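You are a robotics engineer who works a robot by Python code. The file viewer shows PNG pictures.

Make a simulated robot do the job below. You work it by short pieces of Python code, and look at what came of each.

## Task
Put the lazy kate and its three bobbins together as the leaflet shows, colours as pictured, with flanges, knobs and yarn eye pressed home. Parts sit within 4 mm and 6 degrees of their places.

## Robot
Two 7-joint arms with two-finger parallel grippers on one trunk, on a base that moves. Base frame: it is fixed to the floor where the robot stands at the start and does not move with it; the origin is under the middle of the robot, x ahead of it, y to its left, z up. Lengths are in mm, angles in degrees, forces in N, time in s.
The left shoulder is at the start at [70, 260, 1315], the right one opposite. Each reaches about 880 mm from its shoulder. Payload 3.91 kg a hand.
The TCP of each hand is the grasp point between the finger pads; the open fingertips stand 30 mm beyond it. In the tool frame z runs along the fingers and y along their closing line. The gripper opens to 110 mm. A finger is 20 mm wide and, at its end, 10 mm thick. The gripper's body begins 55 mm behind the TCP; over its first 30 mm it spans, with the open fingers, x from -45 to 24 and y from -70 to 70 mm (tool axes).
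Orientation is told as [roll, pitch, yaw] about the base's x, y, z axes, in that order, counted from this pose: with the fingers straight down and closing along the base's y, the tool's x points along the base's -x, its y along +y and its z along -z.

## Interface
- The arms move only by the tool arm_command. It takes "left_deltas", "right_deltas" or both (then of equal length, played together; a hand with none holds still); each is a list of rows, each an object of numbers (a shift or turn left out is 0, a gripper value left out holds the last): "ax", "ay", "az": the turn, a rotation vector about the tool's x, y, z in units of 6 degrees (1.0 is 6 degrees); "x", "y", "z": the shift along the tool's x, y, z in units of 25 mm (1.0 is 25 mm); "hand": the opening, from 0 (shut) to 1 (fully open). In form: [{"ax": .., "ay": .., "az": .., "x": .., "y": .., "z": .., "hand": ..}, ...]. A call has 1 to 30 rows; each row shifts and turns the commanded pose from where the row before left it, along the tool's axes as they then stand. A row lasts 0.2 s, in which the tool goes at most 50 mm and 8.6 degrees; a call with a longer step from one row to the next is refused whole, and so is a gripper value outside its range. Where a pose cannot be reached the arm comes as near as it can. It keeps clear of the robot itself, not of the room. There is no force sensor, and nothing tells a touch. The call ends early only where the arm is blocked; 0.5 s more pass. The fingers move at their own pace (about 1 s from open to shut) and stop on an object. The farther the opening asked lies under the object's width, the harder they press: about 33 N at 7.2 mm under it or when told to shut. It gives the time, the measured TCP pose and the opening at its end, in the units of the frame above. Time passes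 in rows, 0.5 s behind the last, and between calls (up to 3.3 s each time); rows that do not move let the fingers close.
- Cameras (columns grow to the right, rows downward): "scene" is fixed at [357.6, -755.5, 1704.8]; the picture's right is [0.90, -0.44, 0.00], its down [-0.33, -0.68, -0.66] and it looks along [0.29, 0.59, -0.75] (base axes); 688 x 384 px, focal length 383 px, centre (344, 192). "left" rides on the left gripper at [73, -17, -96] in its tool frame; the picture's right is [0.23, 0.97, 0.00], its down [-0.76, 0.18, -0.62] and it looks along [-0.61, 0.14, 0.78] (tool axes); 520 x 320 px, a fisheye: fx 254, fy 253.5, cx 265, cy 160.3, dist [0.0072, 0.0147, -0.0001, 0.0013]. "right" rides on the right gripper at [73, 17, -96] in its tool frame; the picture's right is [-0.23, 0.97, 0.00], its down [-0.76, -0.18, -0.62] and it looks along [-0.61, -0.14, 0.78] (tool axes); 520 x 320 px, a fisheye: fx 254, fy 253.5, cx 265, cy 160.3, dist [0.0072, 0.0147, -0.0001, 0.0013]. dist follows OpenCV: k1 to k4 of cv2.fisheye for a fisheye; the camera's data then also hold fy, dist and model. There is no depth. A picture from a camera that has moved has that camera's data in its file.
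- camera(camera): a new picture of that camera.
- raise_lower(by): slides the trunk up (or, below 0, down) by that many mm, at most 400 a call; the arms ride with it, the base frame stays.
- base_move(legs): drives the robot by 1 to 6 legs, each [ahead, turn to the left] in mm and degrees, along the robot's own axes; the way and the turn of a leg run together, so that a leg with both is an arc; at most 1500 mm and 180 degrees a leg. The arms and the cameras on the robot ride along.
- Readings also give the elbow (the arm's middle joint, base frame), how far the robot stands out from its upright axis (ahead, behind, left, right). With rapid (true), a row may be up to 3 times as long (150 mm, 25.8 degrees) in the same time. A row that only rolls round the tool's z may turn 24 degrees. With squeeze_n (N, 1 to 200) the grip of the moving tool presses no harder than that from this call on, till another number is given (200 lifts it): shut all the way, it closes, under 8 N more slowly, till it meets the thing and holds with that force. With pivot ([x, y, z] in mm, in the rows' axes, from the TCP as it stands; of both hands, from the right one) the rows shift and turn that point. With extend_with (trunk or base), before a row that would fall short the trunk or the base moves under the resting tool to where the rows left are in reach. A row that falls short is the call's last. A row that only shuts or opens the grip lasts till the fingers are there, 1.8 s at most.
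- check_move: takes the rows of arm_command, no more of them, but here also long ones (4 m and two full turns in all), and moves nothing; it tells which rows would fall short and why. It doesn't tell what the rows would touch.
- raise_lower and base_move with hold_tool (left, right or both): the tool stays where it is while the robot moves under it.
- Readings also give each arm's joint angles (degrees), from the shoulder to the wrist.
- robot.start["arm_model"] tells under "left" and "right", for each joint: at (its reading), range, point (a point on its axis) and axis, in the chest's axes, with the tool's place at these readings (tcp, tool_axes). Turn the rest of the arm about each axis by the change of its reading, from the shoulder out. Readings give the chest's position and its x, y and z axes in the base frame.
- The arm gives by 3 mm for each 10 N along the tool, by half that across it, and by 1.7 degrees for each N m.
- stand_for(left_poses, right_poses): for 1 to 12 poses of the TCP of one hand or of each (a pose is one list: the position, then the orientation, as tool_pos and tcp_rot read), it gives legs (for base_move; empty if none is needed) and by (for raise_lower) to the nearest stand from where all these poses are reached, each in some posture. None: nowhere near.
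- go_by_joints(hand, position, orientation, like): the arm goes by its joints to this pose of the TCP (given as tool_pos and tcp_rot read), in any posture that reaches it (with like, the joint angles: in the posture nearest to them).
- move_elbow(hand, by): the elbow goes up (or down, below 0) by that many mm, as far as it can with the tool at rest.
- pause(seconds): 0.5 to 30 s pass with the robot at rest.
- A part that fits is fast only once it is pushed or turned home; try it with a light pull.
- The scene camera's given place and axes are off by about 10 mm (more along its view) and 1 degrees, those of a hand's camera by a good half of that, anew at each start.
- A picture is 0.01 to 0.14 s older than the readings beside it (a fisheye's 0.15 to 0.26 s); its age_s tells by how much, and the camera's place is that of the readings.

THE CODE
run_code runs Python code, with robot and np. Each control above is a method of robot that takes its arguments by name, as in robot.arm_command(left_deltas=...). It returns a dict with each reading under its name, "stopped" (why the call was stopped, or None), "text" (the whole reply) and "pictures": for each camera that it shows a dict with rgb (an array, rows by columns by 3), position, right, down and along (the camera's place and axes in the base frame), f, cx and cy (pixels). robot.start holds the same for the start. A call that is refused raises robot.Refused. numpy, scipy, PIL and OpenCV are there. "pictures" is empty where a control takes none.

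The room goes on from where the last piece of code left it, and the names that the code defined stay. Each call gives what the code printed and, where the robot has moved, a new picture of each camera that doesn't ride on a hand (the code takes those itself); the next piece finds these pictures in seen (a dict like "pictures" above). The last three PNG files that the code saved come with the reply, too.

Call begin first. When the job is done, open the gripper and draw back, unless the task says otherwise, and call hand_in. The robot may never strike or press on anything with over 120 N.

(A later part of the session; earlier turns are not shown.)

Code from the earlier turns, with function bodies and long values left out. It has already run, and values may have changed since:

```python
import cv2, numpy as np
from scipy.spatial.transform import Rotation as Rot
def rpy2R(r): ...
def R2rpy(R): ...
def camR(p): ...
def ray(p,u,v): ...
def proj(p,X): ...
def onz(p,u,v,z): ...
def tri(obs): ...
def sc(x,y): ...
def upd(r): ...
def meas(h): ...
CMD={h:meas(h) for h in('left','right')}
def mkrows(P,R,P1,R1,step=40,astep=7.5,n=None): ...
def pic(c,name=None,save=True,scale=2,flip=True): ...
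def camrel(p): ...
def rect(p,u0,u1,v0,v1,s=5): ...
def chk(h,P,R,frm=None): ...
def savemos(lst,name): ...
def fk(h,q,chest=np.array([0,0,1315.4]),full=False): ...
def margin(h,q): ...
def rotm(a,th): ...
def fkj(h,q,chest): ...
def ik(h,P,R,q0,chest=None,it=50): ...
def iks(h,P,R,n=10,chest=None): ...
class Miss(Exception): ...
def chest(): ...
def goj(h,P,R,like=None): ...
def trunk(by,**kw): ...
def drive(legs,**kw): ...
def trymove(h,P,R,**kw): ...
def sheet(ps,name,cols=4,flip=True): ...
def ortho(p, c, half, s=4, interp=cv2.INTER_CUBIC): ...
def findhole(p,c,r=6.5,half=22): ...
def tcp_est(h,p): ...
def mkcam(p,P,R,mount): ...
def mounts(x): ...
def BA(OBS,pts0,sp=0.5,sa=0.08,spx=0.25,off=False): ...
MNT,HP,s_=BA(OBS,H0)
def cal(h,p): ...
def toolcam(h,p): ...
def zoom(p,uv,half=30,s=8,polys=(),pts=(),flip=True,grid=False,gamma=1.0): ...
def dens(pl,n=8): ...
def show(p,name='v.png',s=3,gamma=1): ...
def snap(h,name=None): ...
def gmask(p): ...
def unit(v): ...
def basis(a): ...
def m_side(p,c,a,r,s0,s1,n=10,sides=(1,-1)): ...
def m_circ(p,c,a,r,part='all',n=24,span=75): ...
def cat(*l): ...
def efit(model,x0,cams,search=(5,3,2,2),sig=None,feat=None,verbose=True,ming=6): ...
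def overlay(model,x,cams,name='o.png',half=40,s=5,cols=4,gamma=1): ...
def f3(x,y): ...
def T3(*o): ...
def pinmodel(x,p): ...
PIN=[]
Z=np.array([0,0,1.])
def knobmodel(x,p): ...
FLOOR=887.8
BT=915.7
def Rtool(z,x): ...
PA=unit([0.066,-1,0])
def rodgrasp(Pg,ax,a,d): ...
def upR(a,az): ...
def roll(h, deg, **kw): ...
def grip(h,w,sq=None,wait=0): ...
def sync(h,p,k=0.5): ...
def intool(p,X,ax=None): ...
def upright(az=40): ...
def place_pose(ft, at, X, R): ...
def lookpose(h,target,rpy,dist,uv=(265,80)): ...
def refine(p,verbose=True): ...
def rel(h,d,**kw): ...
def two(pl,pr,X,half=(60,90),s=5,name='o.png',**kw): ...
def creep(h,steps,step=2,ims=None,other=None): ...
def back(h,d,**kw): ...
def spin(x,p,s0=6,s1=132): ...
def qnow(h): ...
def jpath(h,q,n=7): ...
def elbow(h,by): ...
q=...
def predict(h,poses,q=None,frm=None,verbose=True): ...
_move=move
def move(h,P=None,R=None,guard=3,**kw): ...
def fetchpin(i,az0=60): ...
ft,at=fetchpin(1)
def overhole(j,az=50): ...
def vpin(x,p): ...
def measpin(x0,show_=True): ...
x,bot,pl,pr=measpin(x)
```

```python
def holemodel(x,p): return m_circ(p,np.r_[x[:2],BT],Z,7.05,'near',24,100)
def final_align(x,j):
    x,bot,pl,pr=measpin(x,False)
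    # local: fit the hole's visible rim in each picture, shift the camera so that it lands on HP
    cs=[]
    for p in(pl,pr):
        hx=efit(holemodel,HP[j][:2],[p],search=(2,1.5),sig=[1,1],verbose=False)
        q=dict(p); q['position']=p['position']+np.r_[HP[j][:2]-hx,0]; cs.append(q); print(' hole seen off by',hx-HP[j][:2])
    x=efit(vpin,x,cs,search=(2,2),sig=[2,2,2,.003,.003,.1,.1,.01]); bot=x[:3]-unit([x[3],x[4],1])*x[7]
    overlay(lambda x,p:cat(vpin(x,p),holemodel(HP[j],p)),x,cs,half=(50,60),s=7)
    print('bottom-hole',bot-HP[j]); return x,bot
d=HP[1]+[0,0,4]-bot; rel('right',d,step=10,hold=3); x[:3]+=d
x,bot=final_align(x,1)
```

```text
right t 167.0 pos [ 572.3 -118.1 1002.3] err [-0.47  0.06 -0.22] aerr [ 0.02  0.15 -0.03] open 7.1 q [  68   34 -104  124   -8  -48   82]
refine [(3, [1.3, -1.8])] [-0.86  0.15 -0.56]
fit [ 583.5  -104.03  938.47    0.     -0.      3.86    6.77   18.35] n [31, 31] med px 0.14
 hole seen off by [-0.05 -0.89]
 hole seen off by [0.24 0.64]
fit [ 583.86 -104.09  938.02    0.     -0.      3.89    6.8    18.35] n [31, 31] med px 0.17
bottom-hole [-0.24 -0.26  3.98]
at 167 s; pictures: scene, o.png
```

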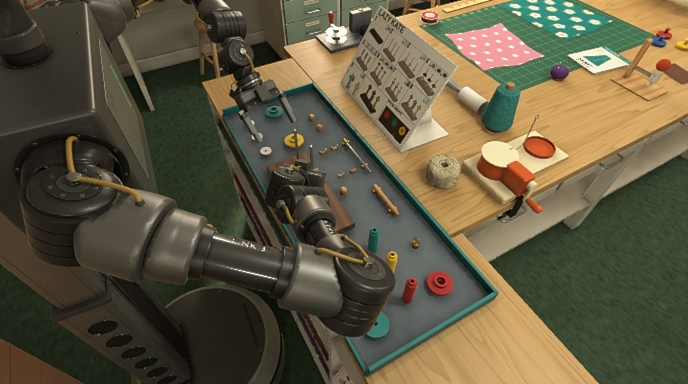

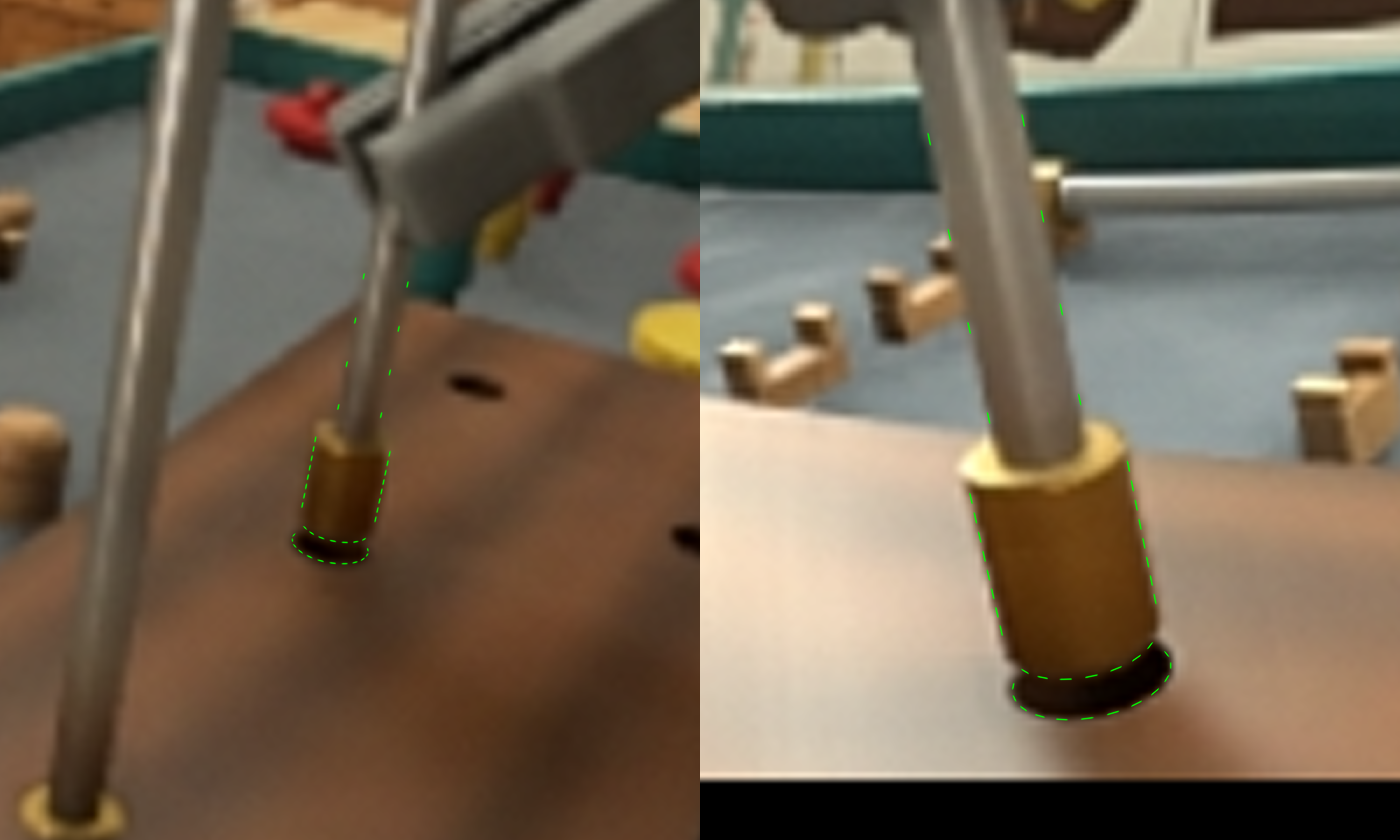

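```python
def insertpin(j,bot):
    rel('right',np.r_[HP[j][:2]-bot[:2],-1],hold=1,verbose=False); ims=[]
    creep('right',[bot[2]-1-BT+3],ims=ims)
    assert ims[-1]['T'][0][2]-CMD['right'][0][2]<1.9
    creep('right',[7,7,2.5],ims=ims)
    savemos([[zoom(p,proj(p,HP[j]+[0,0,15]),(35,50),6) for p in ims]],'o.png')
insertpin(1,bot)
```

```text
cmd z 995.5 err [-0.25  0.38 -0.5 ] aerr [-0.    0.24  0.01] open 7.1
cmd z 988.5 err [-0.97  0.63  1.14] aerr [ 0.08  0.07 -0.04] open 7.1
cmd z 981.5 err [-0.71  0.17  0.31] aerr [ 0.02  0.06 -0.06] open 7.1
cmd z 979.0 err [-1.13 -0.06  0.36] aerr [ 0.05  0.08 -0.03] open 7.1
at 172 s; pictures: scene, o.png
```

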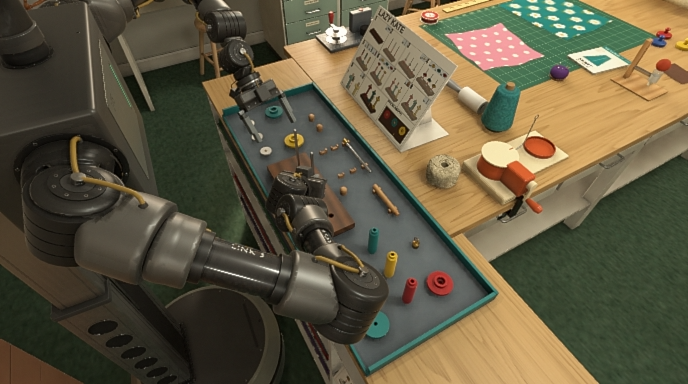

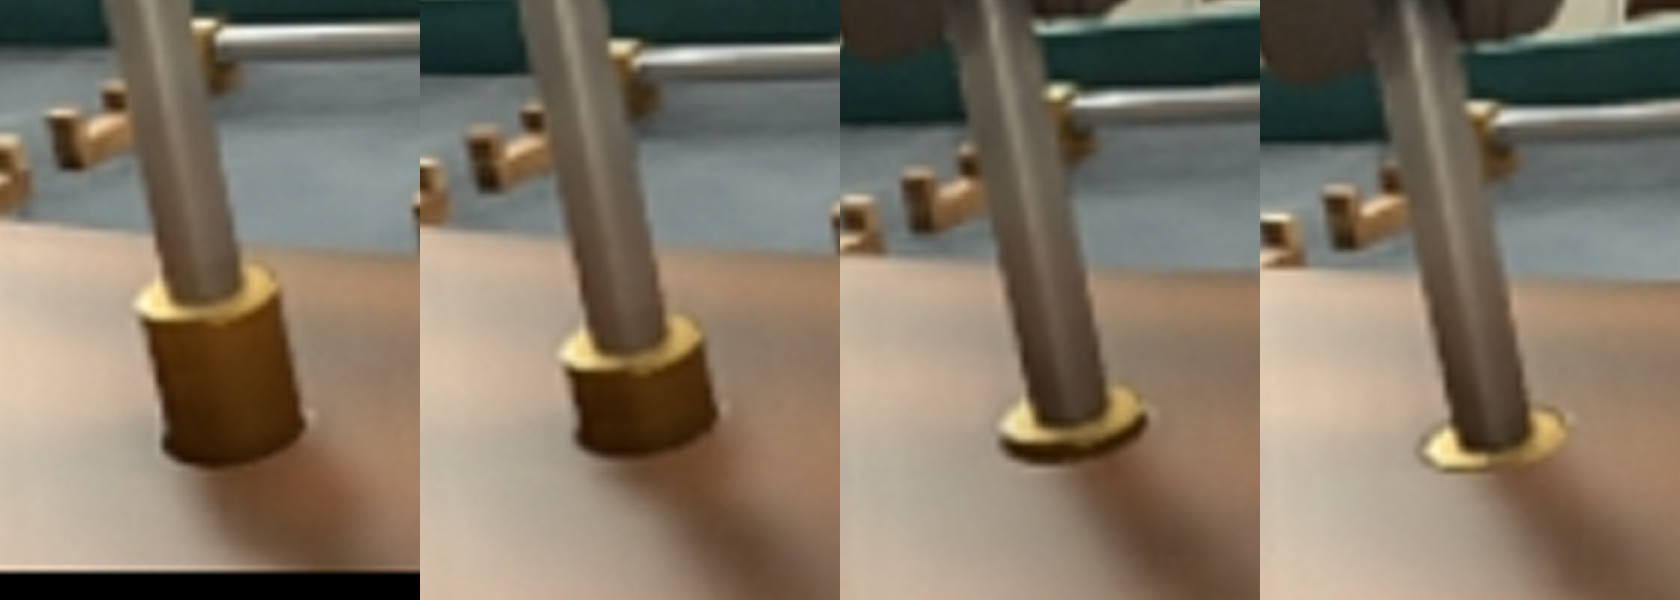

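```python
def release_pin():
    grip('right',24); back('right',42,step=15,verbose=False)
    P=CMD['right'][0]
    move('right',P+[15,-60,70],[0,-45,50])
release_pin()
move('right',[620,-230,1150],[0,-20,55])
ft,at=fetchpin(2)
```

```text
right opening 23.9 pos [ 572.9 -118.1  979. ] err [-0.11 -0.2  -0.05] 
right t 175.4 pos [ 565.2 -205.8 1072.2] err [-0.71 -1.55 -0.95] aerr [ 0.12 -0.01  0.07] open 23.9 q [  91   43 -108  135  -35  -37  113]
right t 176.7 pos [ 620.4 -230.6 1151.1] err [ 0.4 -0.6  1.1] aerr [-0.03  0.13 -0.17] open 23.9 q [ 112   31 -109  116  -58    3  122]
right roll [ 650.1 -200.5 1160.6] [0.0, -0.2, -86.2] [ 123.    8. -128.   96.  -54.   29.  -97.]
right t 184.1 pos [761.  -22.4 965.7] err [ 1.16 -1.66 -0.01] aerr [-0.02  0.25 -0.3 ] open 23.9 q [  83   -8 -127   39  -25   40 -110]
right t 185.9 pos [759.2 -20.7 920.2] err [-0.64  0.04 -0.51] aerr [ 0.09  0.06 -0.43] open 23.9 q [  76  -12 -132   26  -21   46 -110]
right opening 6.8 pos [759.7 -21.  920.2] err [-0.14 -0.26 -0.51] 
right t 188.9 pos [ 758.9  -61.3 1042. ] err [-0.94 -0.56  1.29] aerr [-0.1  -0.11  0.06] open 6.8 q [  94    2 -123   56  -28   37 -108]
[42.94  0.   51.45] [-0.82  0.   -0.57]
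at 189 s; pictures: scene, o.png, a.png
```

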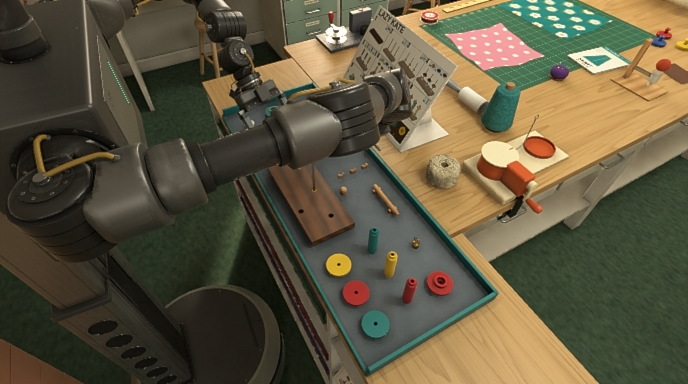

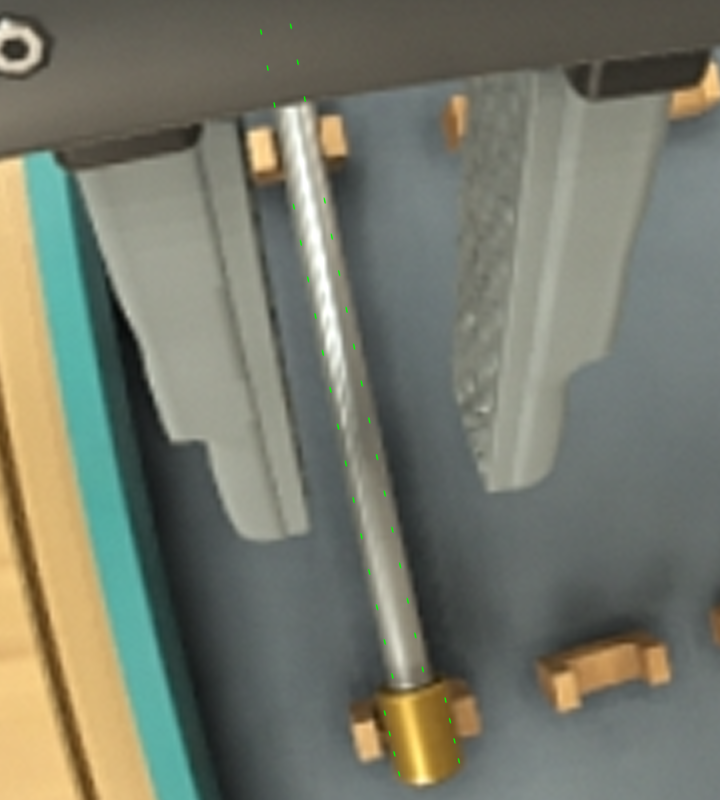

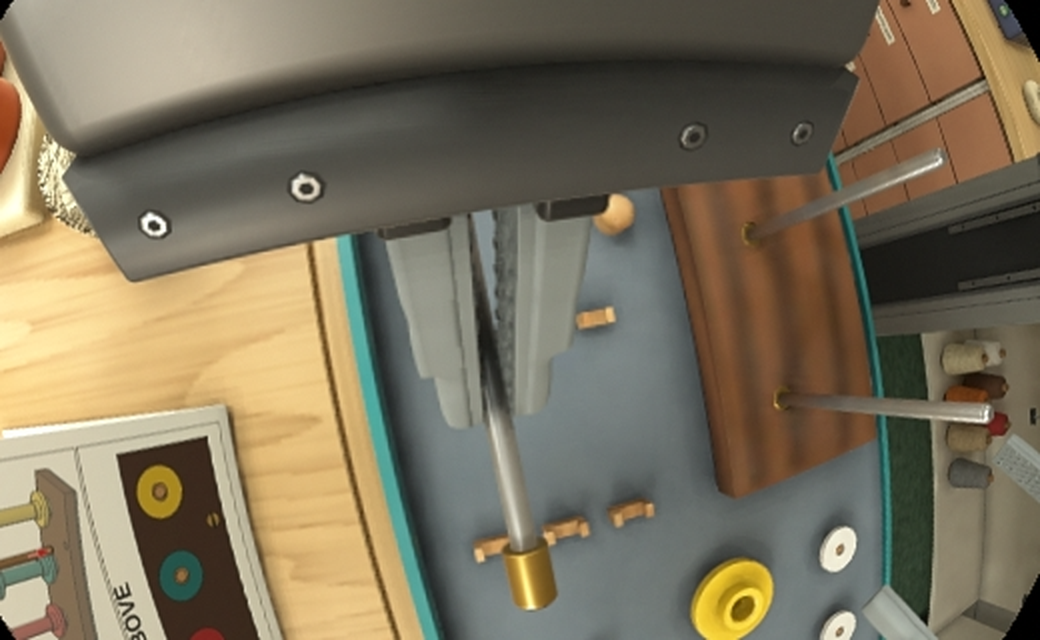

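```python
x=overhole(2,45); print('pred',x)
move('left',[510,40,1045],[0,-35,-65],hold=3)
x,bot,pl,pr=measpin(x,False); print('bottom-hole',bot-HP[2])
d=HP[2]+[0,0,4]-bot; d[:2]*=.6; rel('right',d,step=10,hold=3); x[:3]+=d
x,bot=final_align(x,2)
```

```text
right roll [ 660.6 -190.6 1159.5] [-0.1, 0.1, 45.2] [ 114.    9. -114.   89.  -71.   24.  124.]
right t 196.0 pos [ 608.6 -216.1 1119.5] err [0.12 0.19 0.96] aerr [-0.13  0.22  0.18] open 6.8 q [  91   48 -105  133  -26  -37  106]
right t 197.2 pos [ 578.3 -218.9 1017.4] err [-0.18 -2.61 -1.14] aerr [-0.13  0.22  0.18] open 6.8 q [  69   49 -105  130   -6  -42   79]
pred [ 590.33 -205.    953.55    0.      0.      3.7     6.75   18.35]
left t 198.5 pos [ 510.9   41.7 1046.2] err [0.9 1.7 1.2] aerr [ 0.27  0.13 -0.3 ] open 109.8 q [  94   43 -113  138  -39  -26  105]
refine [(3, [0.3, -1.1])] [-0.11  0.19 -0.38]
fit [ 591.71 -204.45  953.04   -0.     -0.      3.82    6.82   18.35] n [31, 31] med px 0.21
bottom-hole [ 0.88 -0.49 19.16]
right t 199.5 pos [ 578.8 -217.6 1003.1] err [ 1.28 -0.56 -0.02] aerr [0.   0.13 0.22] open 6.8 q [  66   49 -105  128   -3  -41   76]
refine [(3, [0.4, -0.1])] [-0.29 -0.04 -0.05]
fit [ 591.74 -203.05  938.42   -0.     -0.      3.88    6.82   18.35] n [31, 31] med px 0.13
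 hole seen off by [-0.29 -0.27]
 hole seen off by [-0.27  1.1 ]
fit [ 592.4  -203.82  938.13   -0.     -0.      3.92    6.84   18.35] n [31, 31] med px 0.13
bottom-hole [1.6  0.18 4.25]
at 200 s; pictures: scene, o.png
```

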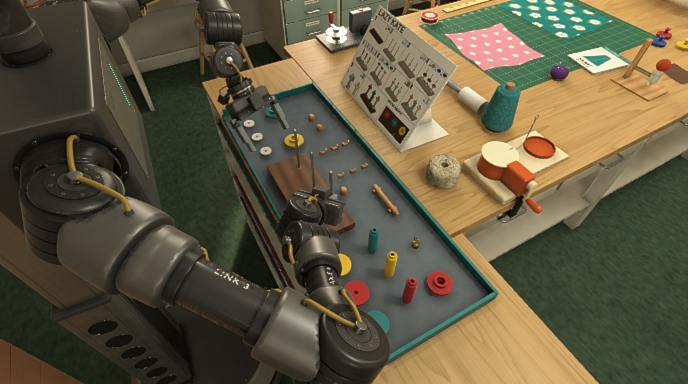

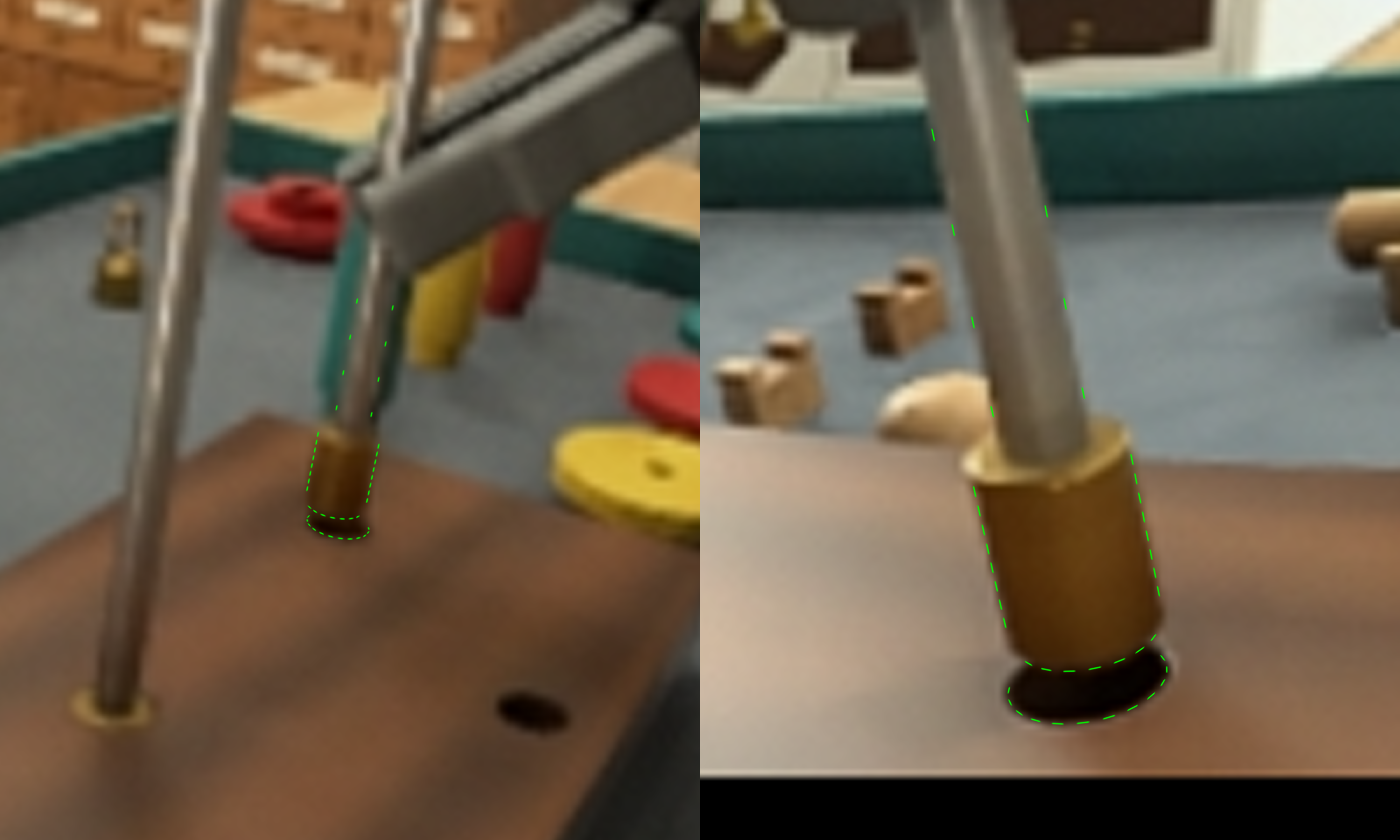

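```python
d=np.r_[HP[2][:2]-bot[:2],-0.7]; rel('right',d,hold=3); x[:3]+=d
x,bot=final_align(x,2)
if np.linalg.norm((bot-HP[2])[:2])<0.9: insertpin(2,bot)
```

```text
right t 200.4 pos [ 577.4 -217.3 1002.2] err [ 1.48 -0.08 -0.22] aerr [0.   0.13 0.22] open 6.8 q [  66   49 -105  128   -3  -42   75]
refine [(3, [0.6, -0.1])] [-0.46 -0.06 -0.09]
fit [ 590.25 -202.64  937.54   -0.     -0.      3.95    6.85   18.35] n [31, 31] med px 0.16
 hole seen off by [-0.39 -0.27]
 hole seen off by [-0.61  0.76]
fit [ 590.95 -203.33  937.45   -0.     -0.01    3.98    6.85   18.35] n [31, 31] med px 0.16
bottom-hole [0.19 0.73 3.57]
cmd z 996.0 err [0.43 0.5  0.42] aerr [-0.01  0.12  0.14] open 6.8
cmd z 989.0 err [1.67 0.76 0.5 ] aerr [0.06 0.21 0.15] open 6.8
cmd z 982.0 err [ 1.02  0.79 -0.19] aerr [-0.    0.14  0.07] open 6.8
cmd z 979.5 err [0.55 0.98 0.55] aerr [0.01 0.05 0.18] open 6.8
at 206 s; pictures: scene, o.png
```

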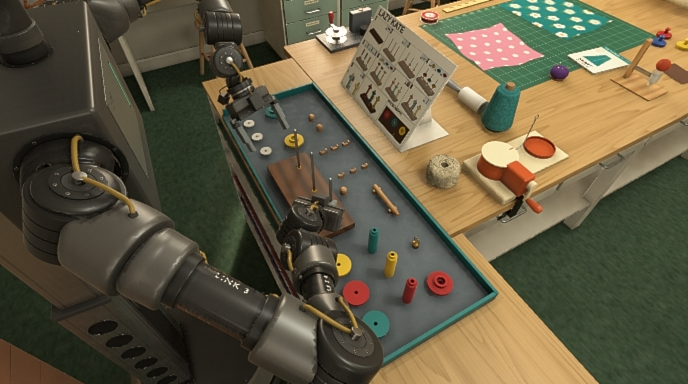

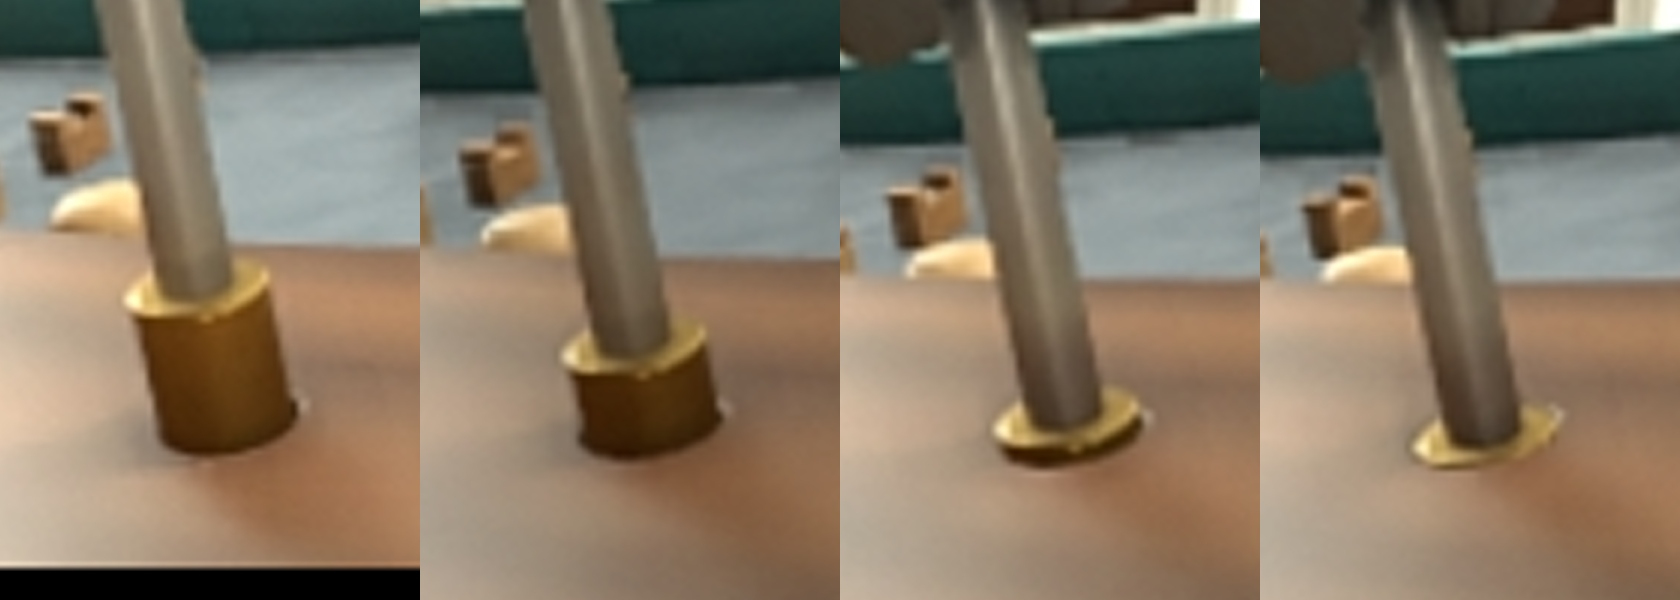

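```python
grip('right',24); back('right',42,step=15,verbose=False)
move('right',CMD['right'][0]+[30,-40,80],[0,-40,45])
move('right',[620,-340,1130],[0,-15,45],hand=110)
move('left',[540,150,1060],[0,-20,-70])
WV=[]
for P,R in [([520,190,990],[0,0,-90]),([520,230,980],[0,0,-30]),([540,220,990],[0,0,-180]),([610,270,990],[0,0,-180]),([620,130,1000],[0,0,-180]),([640,180,985],[0,0,-90]),([690,200,985],[0,0,-20]),([580,200,965],[0,-30,-20])]:
    if trymove('left',P,R,hold=3,astep=8.4): WV.append(snap('left'))
sheet(WV,'sheet.png',3)
```

```text
right opening 23.9 pos [ 577.1 -217.9  979.5] err [ 1.37  0.05 -0.02] 
right t 208.8 pos [ 582.9 -281.4 1084.6] err [1.44 0.87 0.93] aerr [ 0.12 -0.02  0.16] open 23.9 q [  94   52 -108  133  -40  -28  112]
right t 210.1 pos [ 620.7 -337.7 1130.2] err [0.7 2.3 0.2] aerr [0. 0. 0.] open 110.1 q [ 110   43 -110  116  -65    3  118]
left t 211.2 pos [ 539.4  150.5 1059.9] err [-0.6  0.5 -0.1] aerr [ 0.19 -0.23 -0.1 ] open 109.8 q [ 105   51 -117  130  -52   -5   95]
left t 212.6 pos [519.  191.1 991.3] err [-1.   1.1  1.3] aerr [-0.1 -0.2 -0.1] open 109.8 q [ 100   40 -125  125  -62   -9   80]
left t 215.1 pos [518.7 230.4 981.1] err [-1.3  0.4  1.1] aerr [-0.05 -0.09 -0.3 ] open 109.8 q [  98   47 -124  123  -64  -10  131]
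left t 219.4 pos [540.3 220.8 992.2] err [0.3 0.8 2.2] aerr [0.3 0.  0. ] open 109.8 q [ 100   44 -123  120  -64   -7  -18]
left t 220.8 pos [608.6 269.8 991.9] err [-1.4 -0.2  1.9] aerr [0.3 0.  0.1] open 109.8 q [ 100   45 -123  102  -63    1  -35]
left t 222.8 pos [ 620.   129.6 1002.4] err [ 0.  -0.4  2.4] aerr [0.3 0.  0.1] open 109.8 q [  96   28 -117  102  -66    1  -17]
left t 225.6 pos [640.8 180.9 985.8] err [0.8 0.9 0.8] aerr [ 0.1  0.2 -0.2] open 109.8 q [  90   35 -108   95  -72   -1   60]
left t 228.1 pos [690.5 200.2 986.8] err [0.5 0.2 1.8] aerr [ 0.41 -0.04  0.1 ] open 109.8 q [  90   32 -108   80  -72    2  119]
left t 229.9 pos [579.2 199.4 967.6] err [-0.8 -0.6  2.6] aerr [0.48 0.04 0.35] open 109.8 q [  76   57 -105  124  -44  -40  120]
at 230 s; pictures: scene, sheet.png
```

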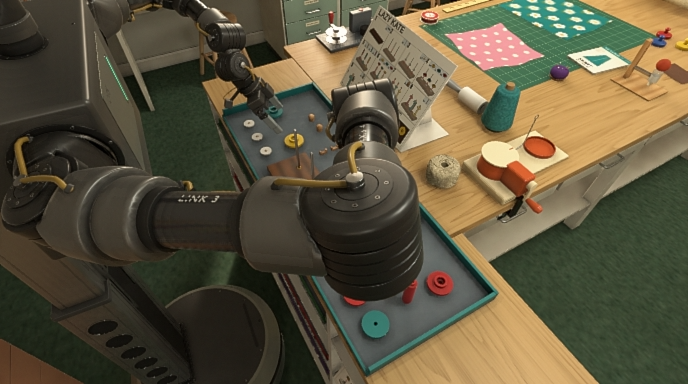

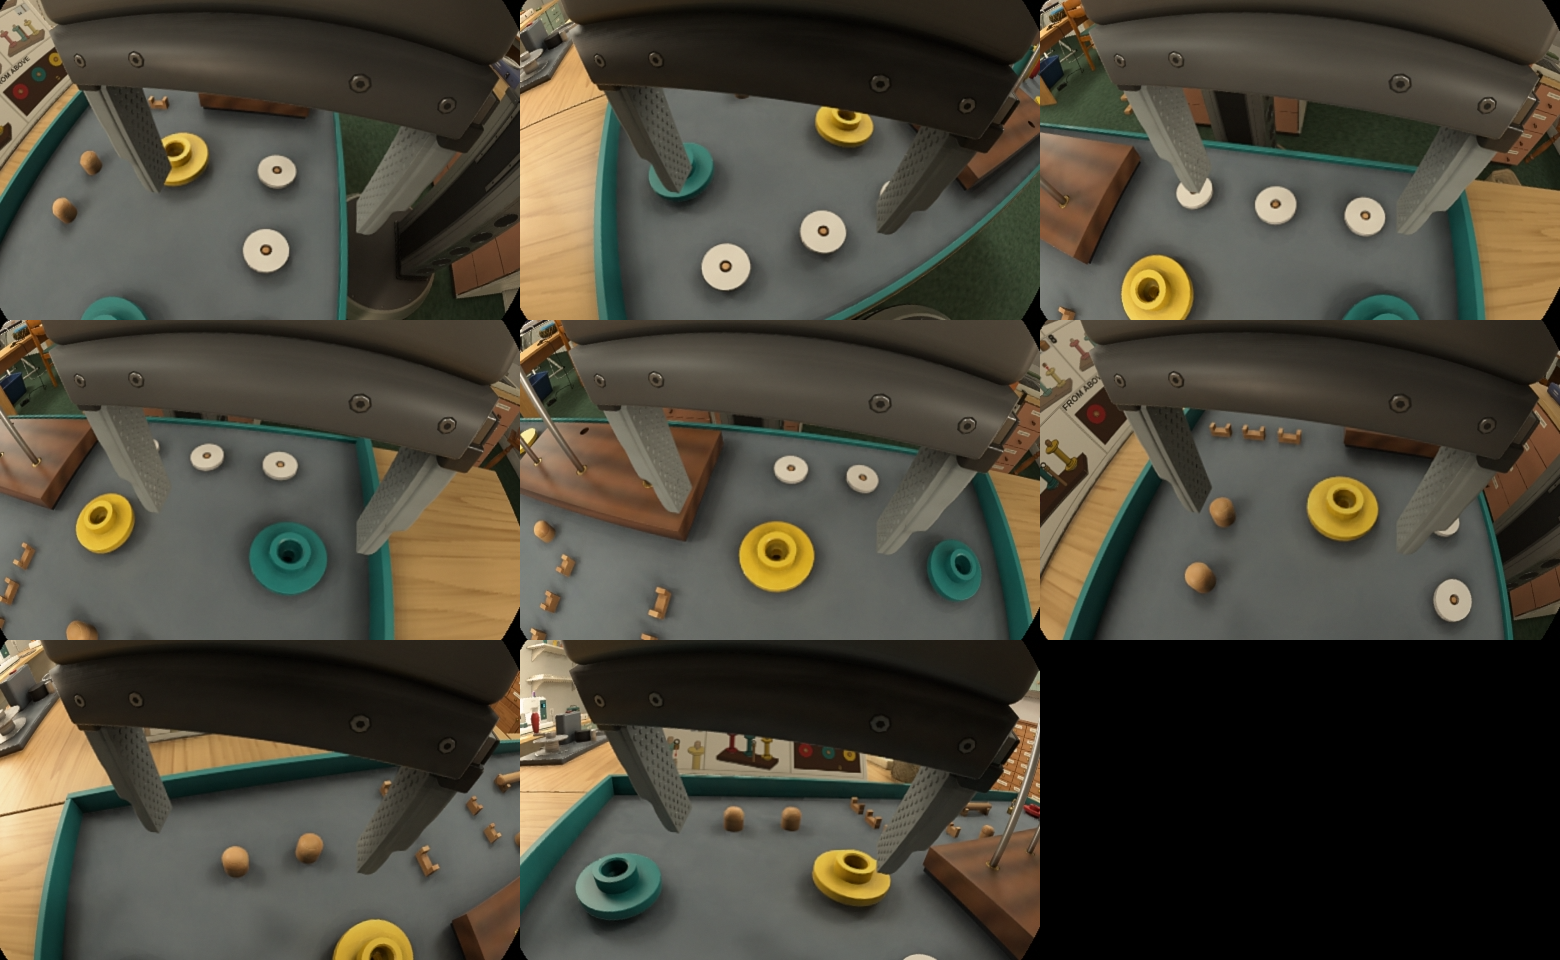

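```python
def TS(V,*o): return tri([(V[k],519-(x-520*(k%3)),319-(y-320*(k//3))) for k,x,y in o])
w1=TS(WV,(0,277,170),(4,791,468),(2,1194,191)); w2=TS(WV,(0,266,250),(1,823,231),(2,1276,204),(3,206,456),(4,863,477)); w3=TS(WV,(1,726,266),(2,1366,215),(3,280,464))
yf=TS(WV,(2,1149,290),(3,99,514),(4,776,550),(5,1345,498),(7,856,861)); tf=TS(WV,(3,289,551),(4,963,564),(7,615,867))
k1=TS(WV,(0,90,162),(5,1222,512),(6,309,848),(7,791,818));k2=TS(WV,(0,64,210),(5,1200,577),(6,235,861),(7,733,818))
for a in(w1,w2,w3,yf,tf,k1,k2): print(a)
def washer(x,p):
    c=x[:3]; return cat(m_circ(p,c,Z,x[3],'far',24,85),m_circ(p,c-Z*x[4],Z,x[3],'near',24,80),m_circ(p,c,Z,x[5],'all',12))
WA=[efit(washer,np.r_[w[0],17,5,5],WV[:6],search=(3,2,2),sig=[3,3,3,3,2,1]) for w in(w1,w2,w3)]
overlay(washer,WA[1],WV[:6],'o1.png',half=30,s=8,cols=3)
def lflange(x,p):
    c=x[:3] # hub top
    return cat(m_circ(p,c,Z,x[3],'far',20,80),m_circ(p,c,Z,x[4],'all',20),m_circ(p,c-Z*x[5],Z,x[6],'sides',32,45),m_circ(p,c-Z*x[5],Z,x[6],'near',16,40),m_circ(p,c-Z*(x[5]+x[7]),Z,x[6],'near',20,60))
YF=efit(lflange,np.r_[yf[0],15,9,12,30,8],WV[2:6]+[WV[7]],search=(4,3,2,2))
TF=efit(lflange,np.r_[tf[0],YF[3:]],[WV[3],WV[4],WV[7],WV[1]],search=(4,3,2,2))
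overlay(lflange,YF,WV[2:6]+[WV[7]],'o2.png',half=45,s=6,cols=3)
KN=[efit(knobmodel,np.r_[k[0][:2],FLOOR,10],[WV[i] for i in(0,5,6,7)],search=(4,3,2),feat=lambda im:im[...,0]-im[...,2]) for k in(k1,k2)]
```

```text
(array([516.14, 122.73, 896.96]), [1.55, 0.96, 1.67])
(array([511.34, 197.76, 897.62]), [1.64, 2.2, 1.2, 1.11, 1.5])
(array([506.7 , 272.55, 897.89]), [2.17, 1.61, 0.25])
(array([611.74, 129.2 , 910.95]), [1.97, 0.92, 1.2, 1.36, 1.09])
(array([601.09, 294.97, 911.36]), [1.31, 0.49, 1.02])
(array([709.68, 155.55, 897.03]), [0.48, 0.66, 1.06, 0.17])
(array([706.16, 215.56, 896.77]), [0.86, 1.01, 1.1, 0.88])
fit [515.91 122.5  898.19  17.09   4.38   4.3 ] n [36, 0, 15, 0, 36, 8] med px 0.56
fit [511.14 197.44 898.24  17.07   4.19   4.27] n [36, 34, 36, 36, 36, 36] med px 0.37
fit [506.92 272.3  898.55  17.05   3.75   4.21] n [0, 36, 36, 36, 0, 0] med px 0.36
fit [611.85 128.98 911.15  15.51   9.35   9.34  30.01   6.85] n [63, 80, 80, 80, 71] med px 0.47
fit [601.05 294.93 911.47  15.6    9.4    9.46  29.93   6.94] n [80, 80, 78, 46] med px 0.51
fit [709.49 155.55 888.11   9.89] n [18, 18, 18, 18] med px 0.26
fit [706.5  215.22 887.24   9.99] n [18, 18, 18, 18] med px 0.52
at 230 s; pictures: o1.png, o2.png
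```

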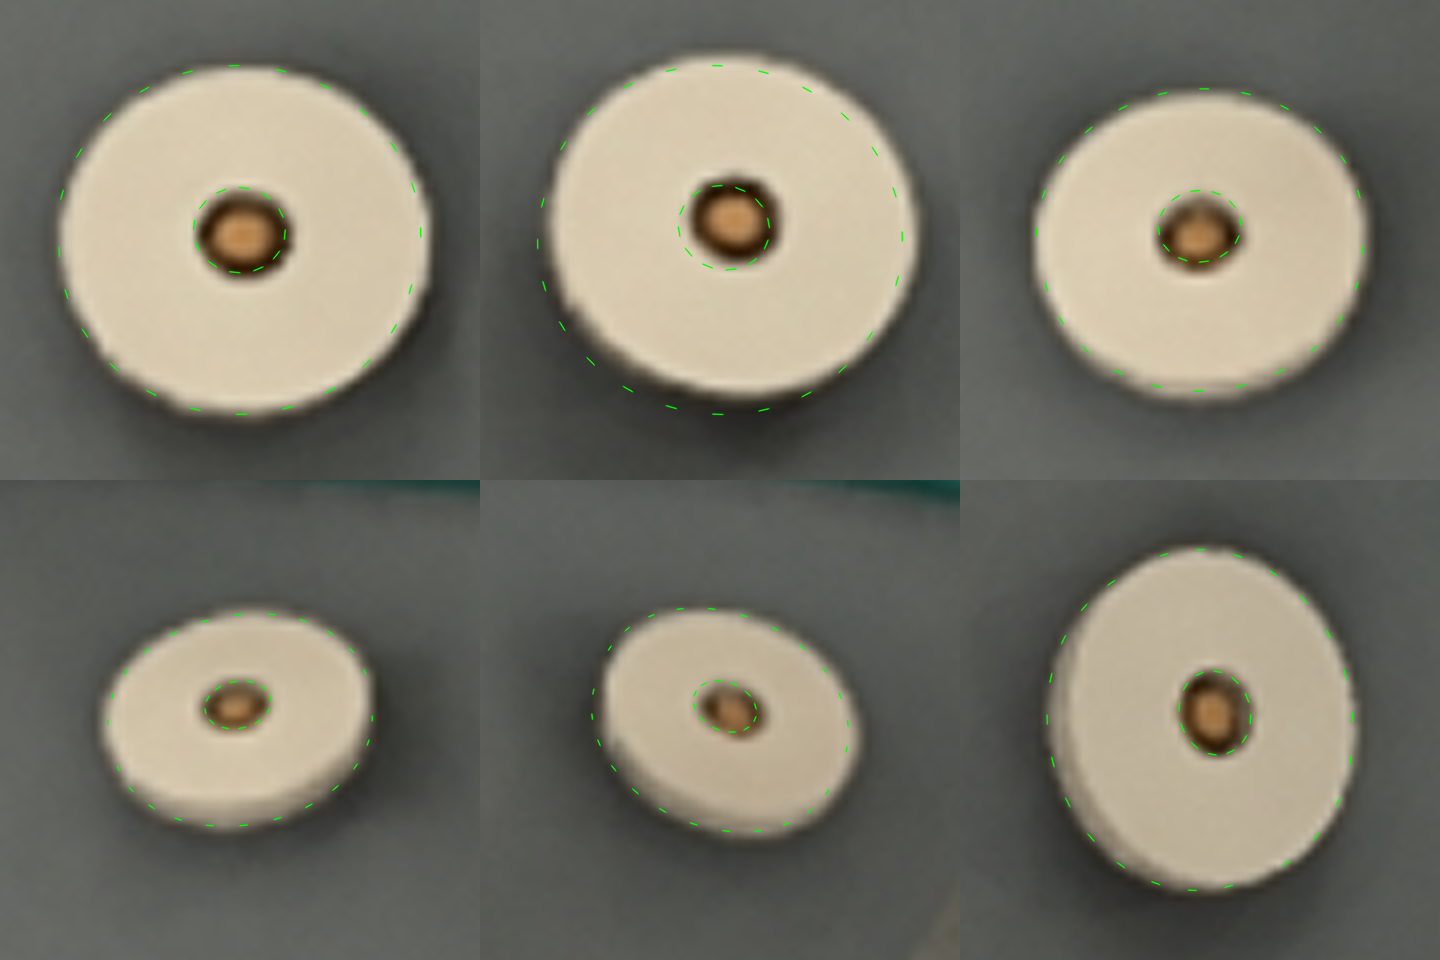

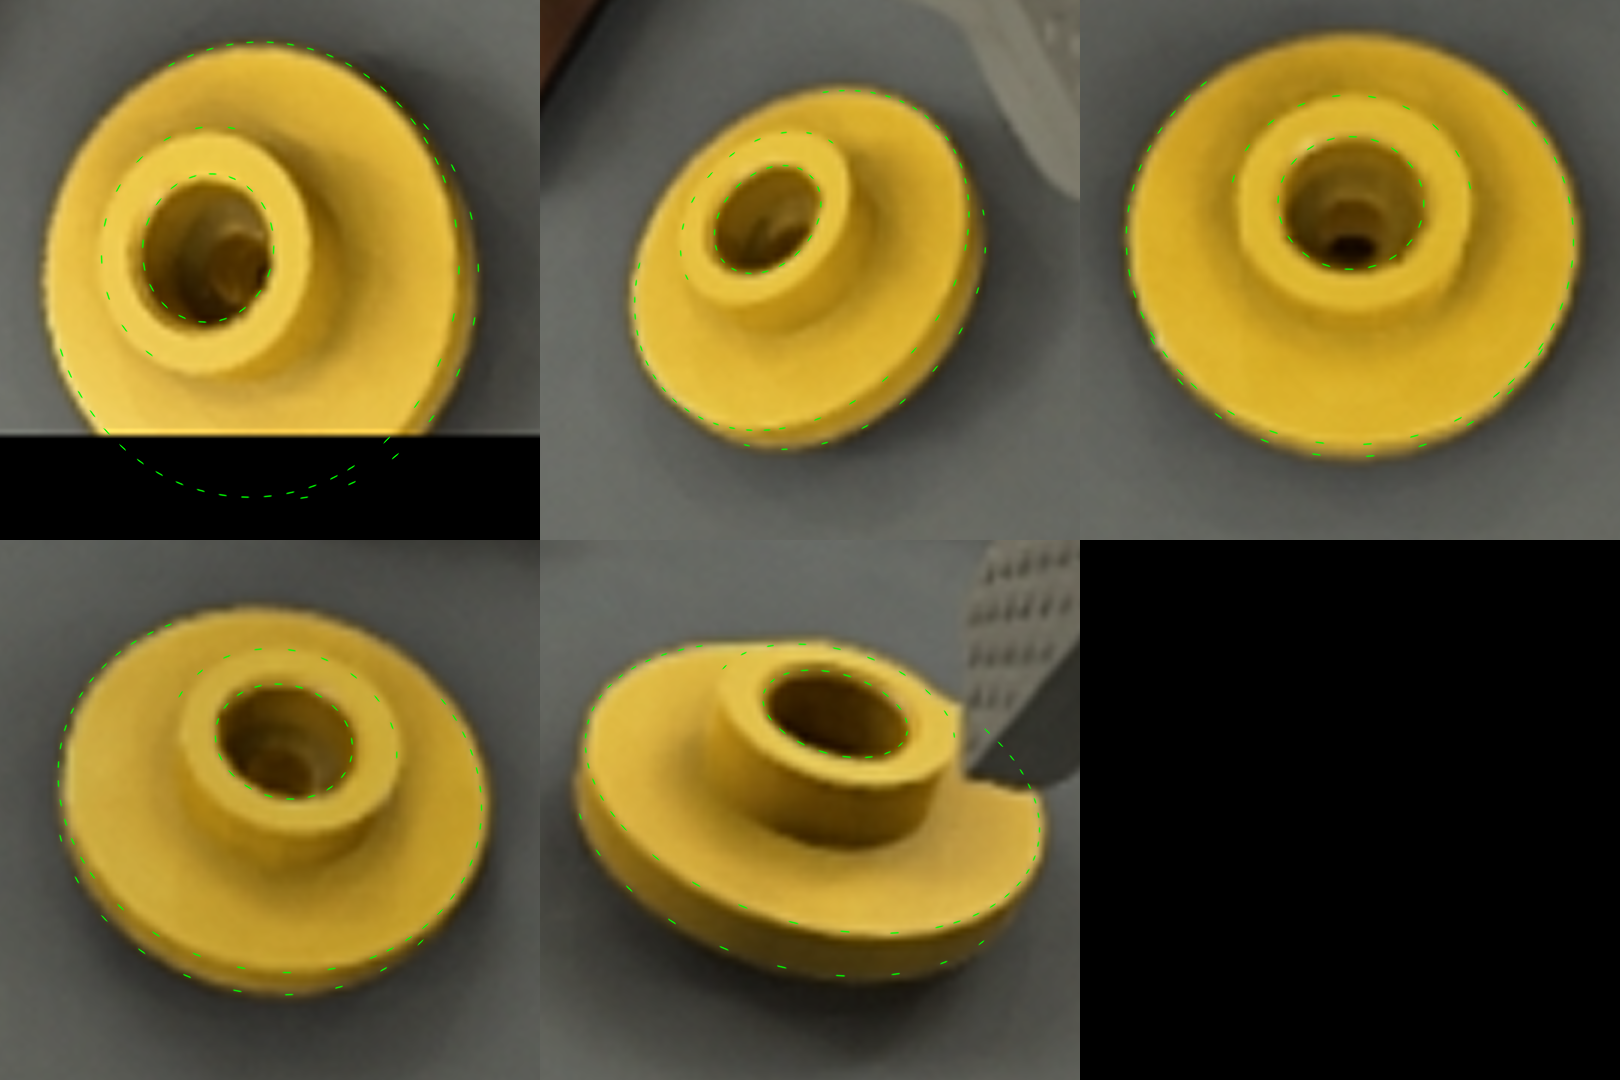

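```python
seed=[90,20,-110,110,-50,-30,130]
for c in([108,-92,1335],[108,-92,1400],[40,-92,1335],[40,-170,1335]):
  print(c)
  for j in range(3):
    for az in(-15,-25):
      out=[]
      for z in(920,1065):
        R=rpy2R([0,-36,az]); P=np.r_[HP[j][:2],z]-R[:,2]*24
        q,e=ik('left',P,R,seed,np.array(c,float)); out.append('%s m%d e%d'%(q.round().astype(int),margin('left',q).min(),e))
      print('  ',j,az,*out)
move('left',[680,120,1130],[0,0,-90],hand=36)
Pr=lookpose('right',[680,120,1200],[0,-60,90],330,(265,100)); print(Pr)
print(predict('right',[(Pr,[0,-60,90])]))
```

```text
[108, -92, 1335]
   0 -15 [  72   17 -106  119  -77  -61  175] m-3 e0 [ 112    4 -126  136  -64  -40 -157] m8 e0
   0 -25 [  73   25 -107  121  -54  -59  144] m23 e0 [ 106   15 -117  136  -64  -41 -179] m-6 e0
   1 -15 [  90  -10 -130  109  -59  -47 -166] m5 e0 [ 113  -10 -121  122  -64  -31 -155] m13 e0
   1 -25 [  70    8 -102  109  -68  -58  156] m15 e0 [ 113   -5 -123  124  -55  -34 -171] m1 e0
   2 -15 [ 63 -10 -91  87 -83 -62 165] m1 e0 [ 110  -20 -116  104  -66  -23 -160] m2 e0
   2 -25 [ 65  -5 -94  92 -70 -58 150] m13 e0 [ 115  -18 -122  108  -52  -24 -170] m1 e0
[108, -92, 1400]
   0 -15 [  58   24 -101  111  -47  -67  136] m32 e0 [ 101    4 -128  130  -65  -49 -161] m10 e0
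   0 -25 [  61   28 -108  112  -29  -60  116] m31 e0 [  94   17 -118  130  -61  -50  172] m0 e0
   1 -15 [ 51  10 -89  99 -60 -71 137] m24 e0 [ 102  -10 -124  117  -65  -39 -158] m12 e0
   1 -25 [  61   12 -103  102  -45  -61  130] m35 e0 [ 106   -8 -131  120  -48  -41 -174] m-1 e0
   2 -15 [ 51  -5 -88  82 -54 -71 131] m18 e0 [  99  -21 -119   99  -66  -31 -163] m1 e0
   2 -25 [ 57  -2 -97  86 -48 -61 127] m20 e0 [  83   -9 -100  100  -78  -44  173] m0 e0
[40, -92, 1335]
   0 -15 [  72   22 -101  108  -59  -54  148] m23 e0 [ 100   17 -110  122  -69  -36  178] m-5 e0
   0 -25 [  74   26 -105  109  -44  -49  130] m34 e0 [ 100   23 -110  122  -59  -35  159] m13 e0
   1 -15 [ 68   7 -94  95 -67 -56 152] m16 e0 [ 116   -8 -129  111  -48  -25 -170] m1 e0
   1 -25 [  73   11 -101   98  -53  -49  138] m30 e0 [  97    7 -104  111  -66  -33  165] m6 e0
   2 -15 [ 64  -7 -88  77 -65 -58 141] m15 e0 [ 92 -11 -97  89 -79 -34 174] m-1 e0
   2 -25 [ 69  -4 -96  82 -56 -49 134] m19 e0 [ 93  -7 -99  93 -70 -32 162] m10 e0
[40, -170, 1335]
   0 -15 [  73   35 -105  114  -46  -52  135] m30 e0 [ 103   31 -114  127  -61  -37  166] m6 e0
   0 -25 [  73   39 -106  113  -36  -45  117] m30 e0 [  99   37 -110  126  -55  -34  146] m17 e0
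   1 -15 [  71   19 -100  105  -60  -54  149] m23 e0 [  99   14 -107  118  -71  -35  177] m-5 e0
   1 -25 [  74   23 -105  107  -46  -48  132] m37 e0 [  99   19 -109  119  -61  -34  160] m12 e0
   2 -15 [ 68   4 -93  91 -67 -55 149] m17 e0 [  95    0 -101  104  -77  -34  178] m-5 e0
   2 -25 [  72    8 -100   94  -54  -48  137] m30 e0 [  96    5 -103  106  -67  -33  164] m8 e0
left t 232.7 pos [ 679.5  119.5 1129.8] err [-0.5 -0.5 -0.2] aerr [ 0.3  0.1 -0.1] open 36.3 q [ 111   23 -116   91  -72   19   66]
[ 658.86  -83.8  1246.29]
 pred [ 658.86  -83.8  1246.29] [ 98.  30. -95. 100. -28.  21.  85.] worst margin 27
27.331381899195037
at 233 s; pictures: scene
```

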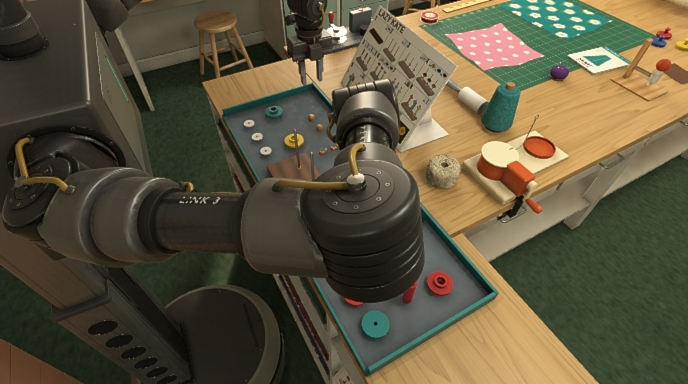

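```python
move('right',[640,-250,1240],[0,-50,80]); move('right',[660,-84,1246],[0,-60,90],hold=2)
def planeview(p,P,R,ax,half=150,s=3,c=(0,0,-80),gamma=.55):
    g=(np.arange(2*half*s)+.5)/s-half
    X=np.zeros((len(g),len(g),3))+c; X[...,ax]+=g[None,:]; X[...,2]+=g[:,None]
    m=proj(p,X@R.T+P).astype(np.float32); im=cv2.remap(p['rgb'],m[...,0],m[...,1],cv2.INTER_CUBIC); im=(255*(im/255.)**gamma).astype(np.uint8)
    for v in range(-200,201,20):
        i=int((v-c[ax]+half)*s); k=int((v-c[2]+half)*s)
        if 0<=i<im.shape[1]: im[::4,i]=(0,255,0); cv2.putText(im,str(v),(i-12,12),0,.4,(255,255,0))
        if 0<=k<im.shape[0]: im[k,::4]=(0,255,0); cv2.putText(im,str(v),(0,k),0,.4,(255,255,0))
    return im
g1=snap('right'); i1=planeview(g1,*meas('left'),1)
roll('left',90); rel('left',[0,0,0],hold=2)
g2=snap('right'); i2=planeview(g2,*meas('left'),0)
savemos([[i1,i2]],'g.png')
```

```text
right t 234.8 pos [ 640.1 -251.  1242.5] err [ 0.1 -1.   2.5] aerr [ 0.04 -0.33  0.12] open 110.1 q [105  51 -98 111 -39  22  85]
right t 236.6 pos [ 659.4  -84.4 1246.4] err [-0.6 -0.4  0.4] aerr [-0.  -0.  -0.1] open 110.1 q [ 98  30 -94  99 -28  22  86]
left roll [ 679.1  121.3 1132.1] [-0.4, 0.2, 179.9] [ 116.   21. -126.   92.  -63.   23.  -21.]
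left t 238.7 pos [ 679.7  119.  1131.5] err [-0.3 -1.   1.5] aerr [ 0.2 -0.1  0. ] open 36.3 q [ 116   21 -126   92  -63   23  -20]
at 239 s; pictures: scene, g.png
```

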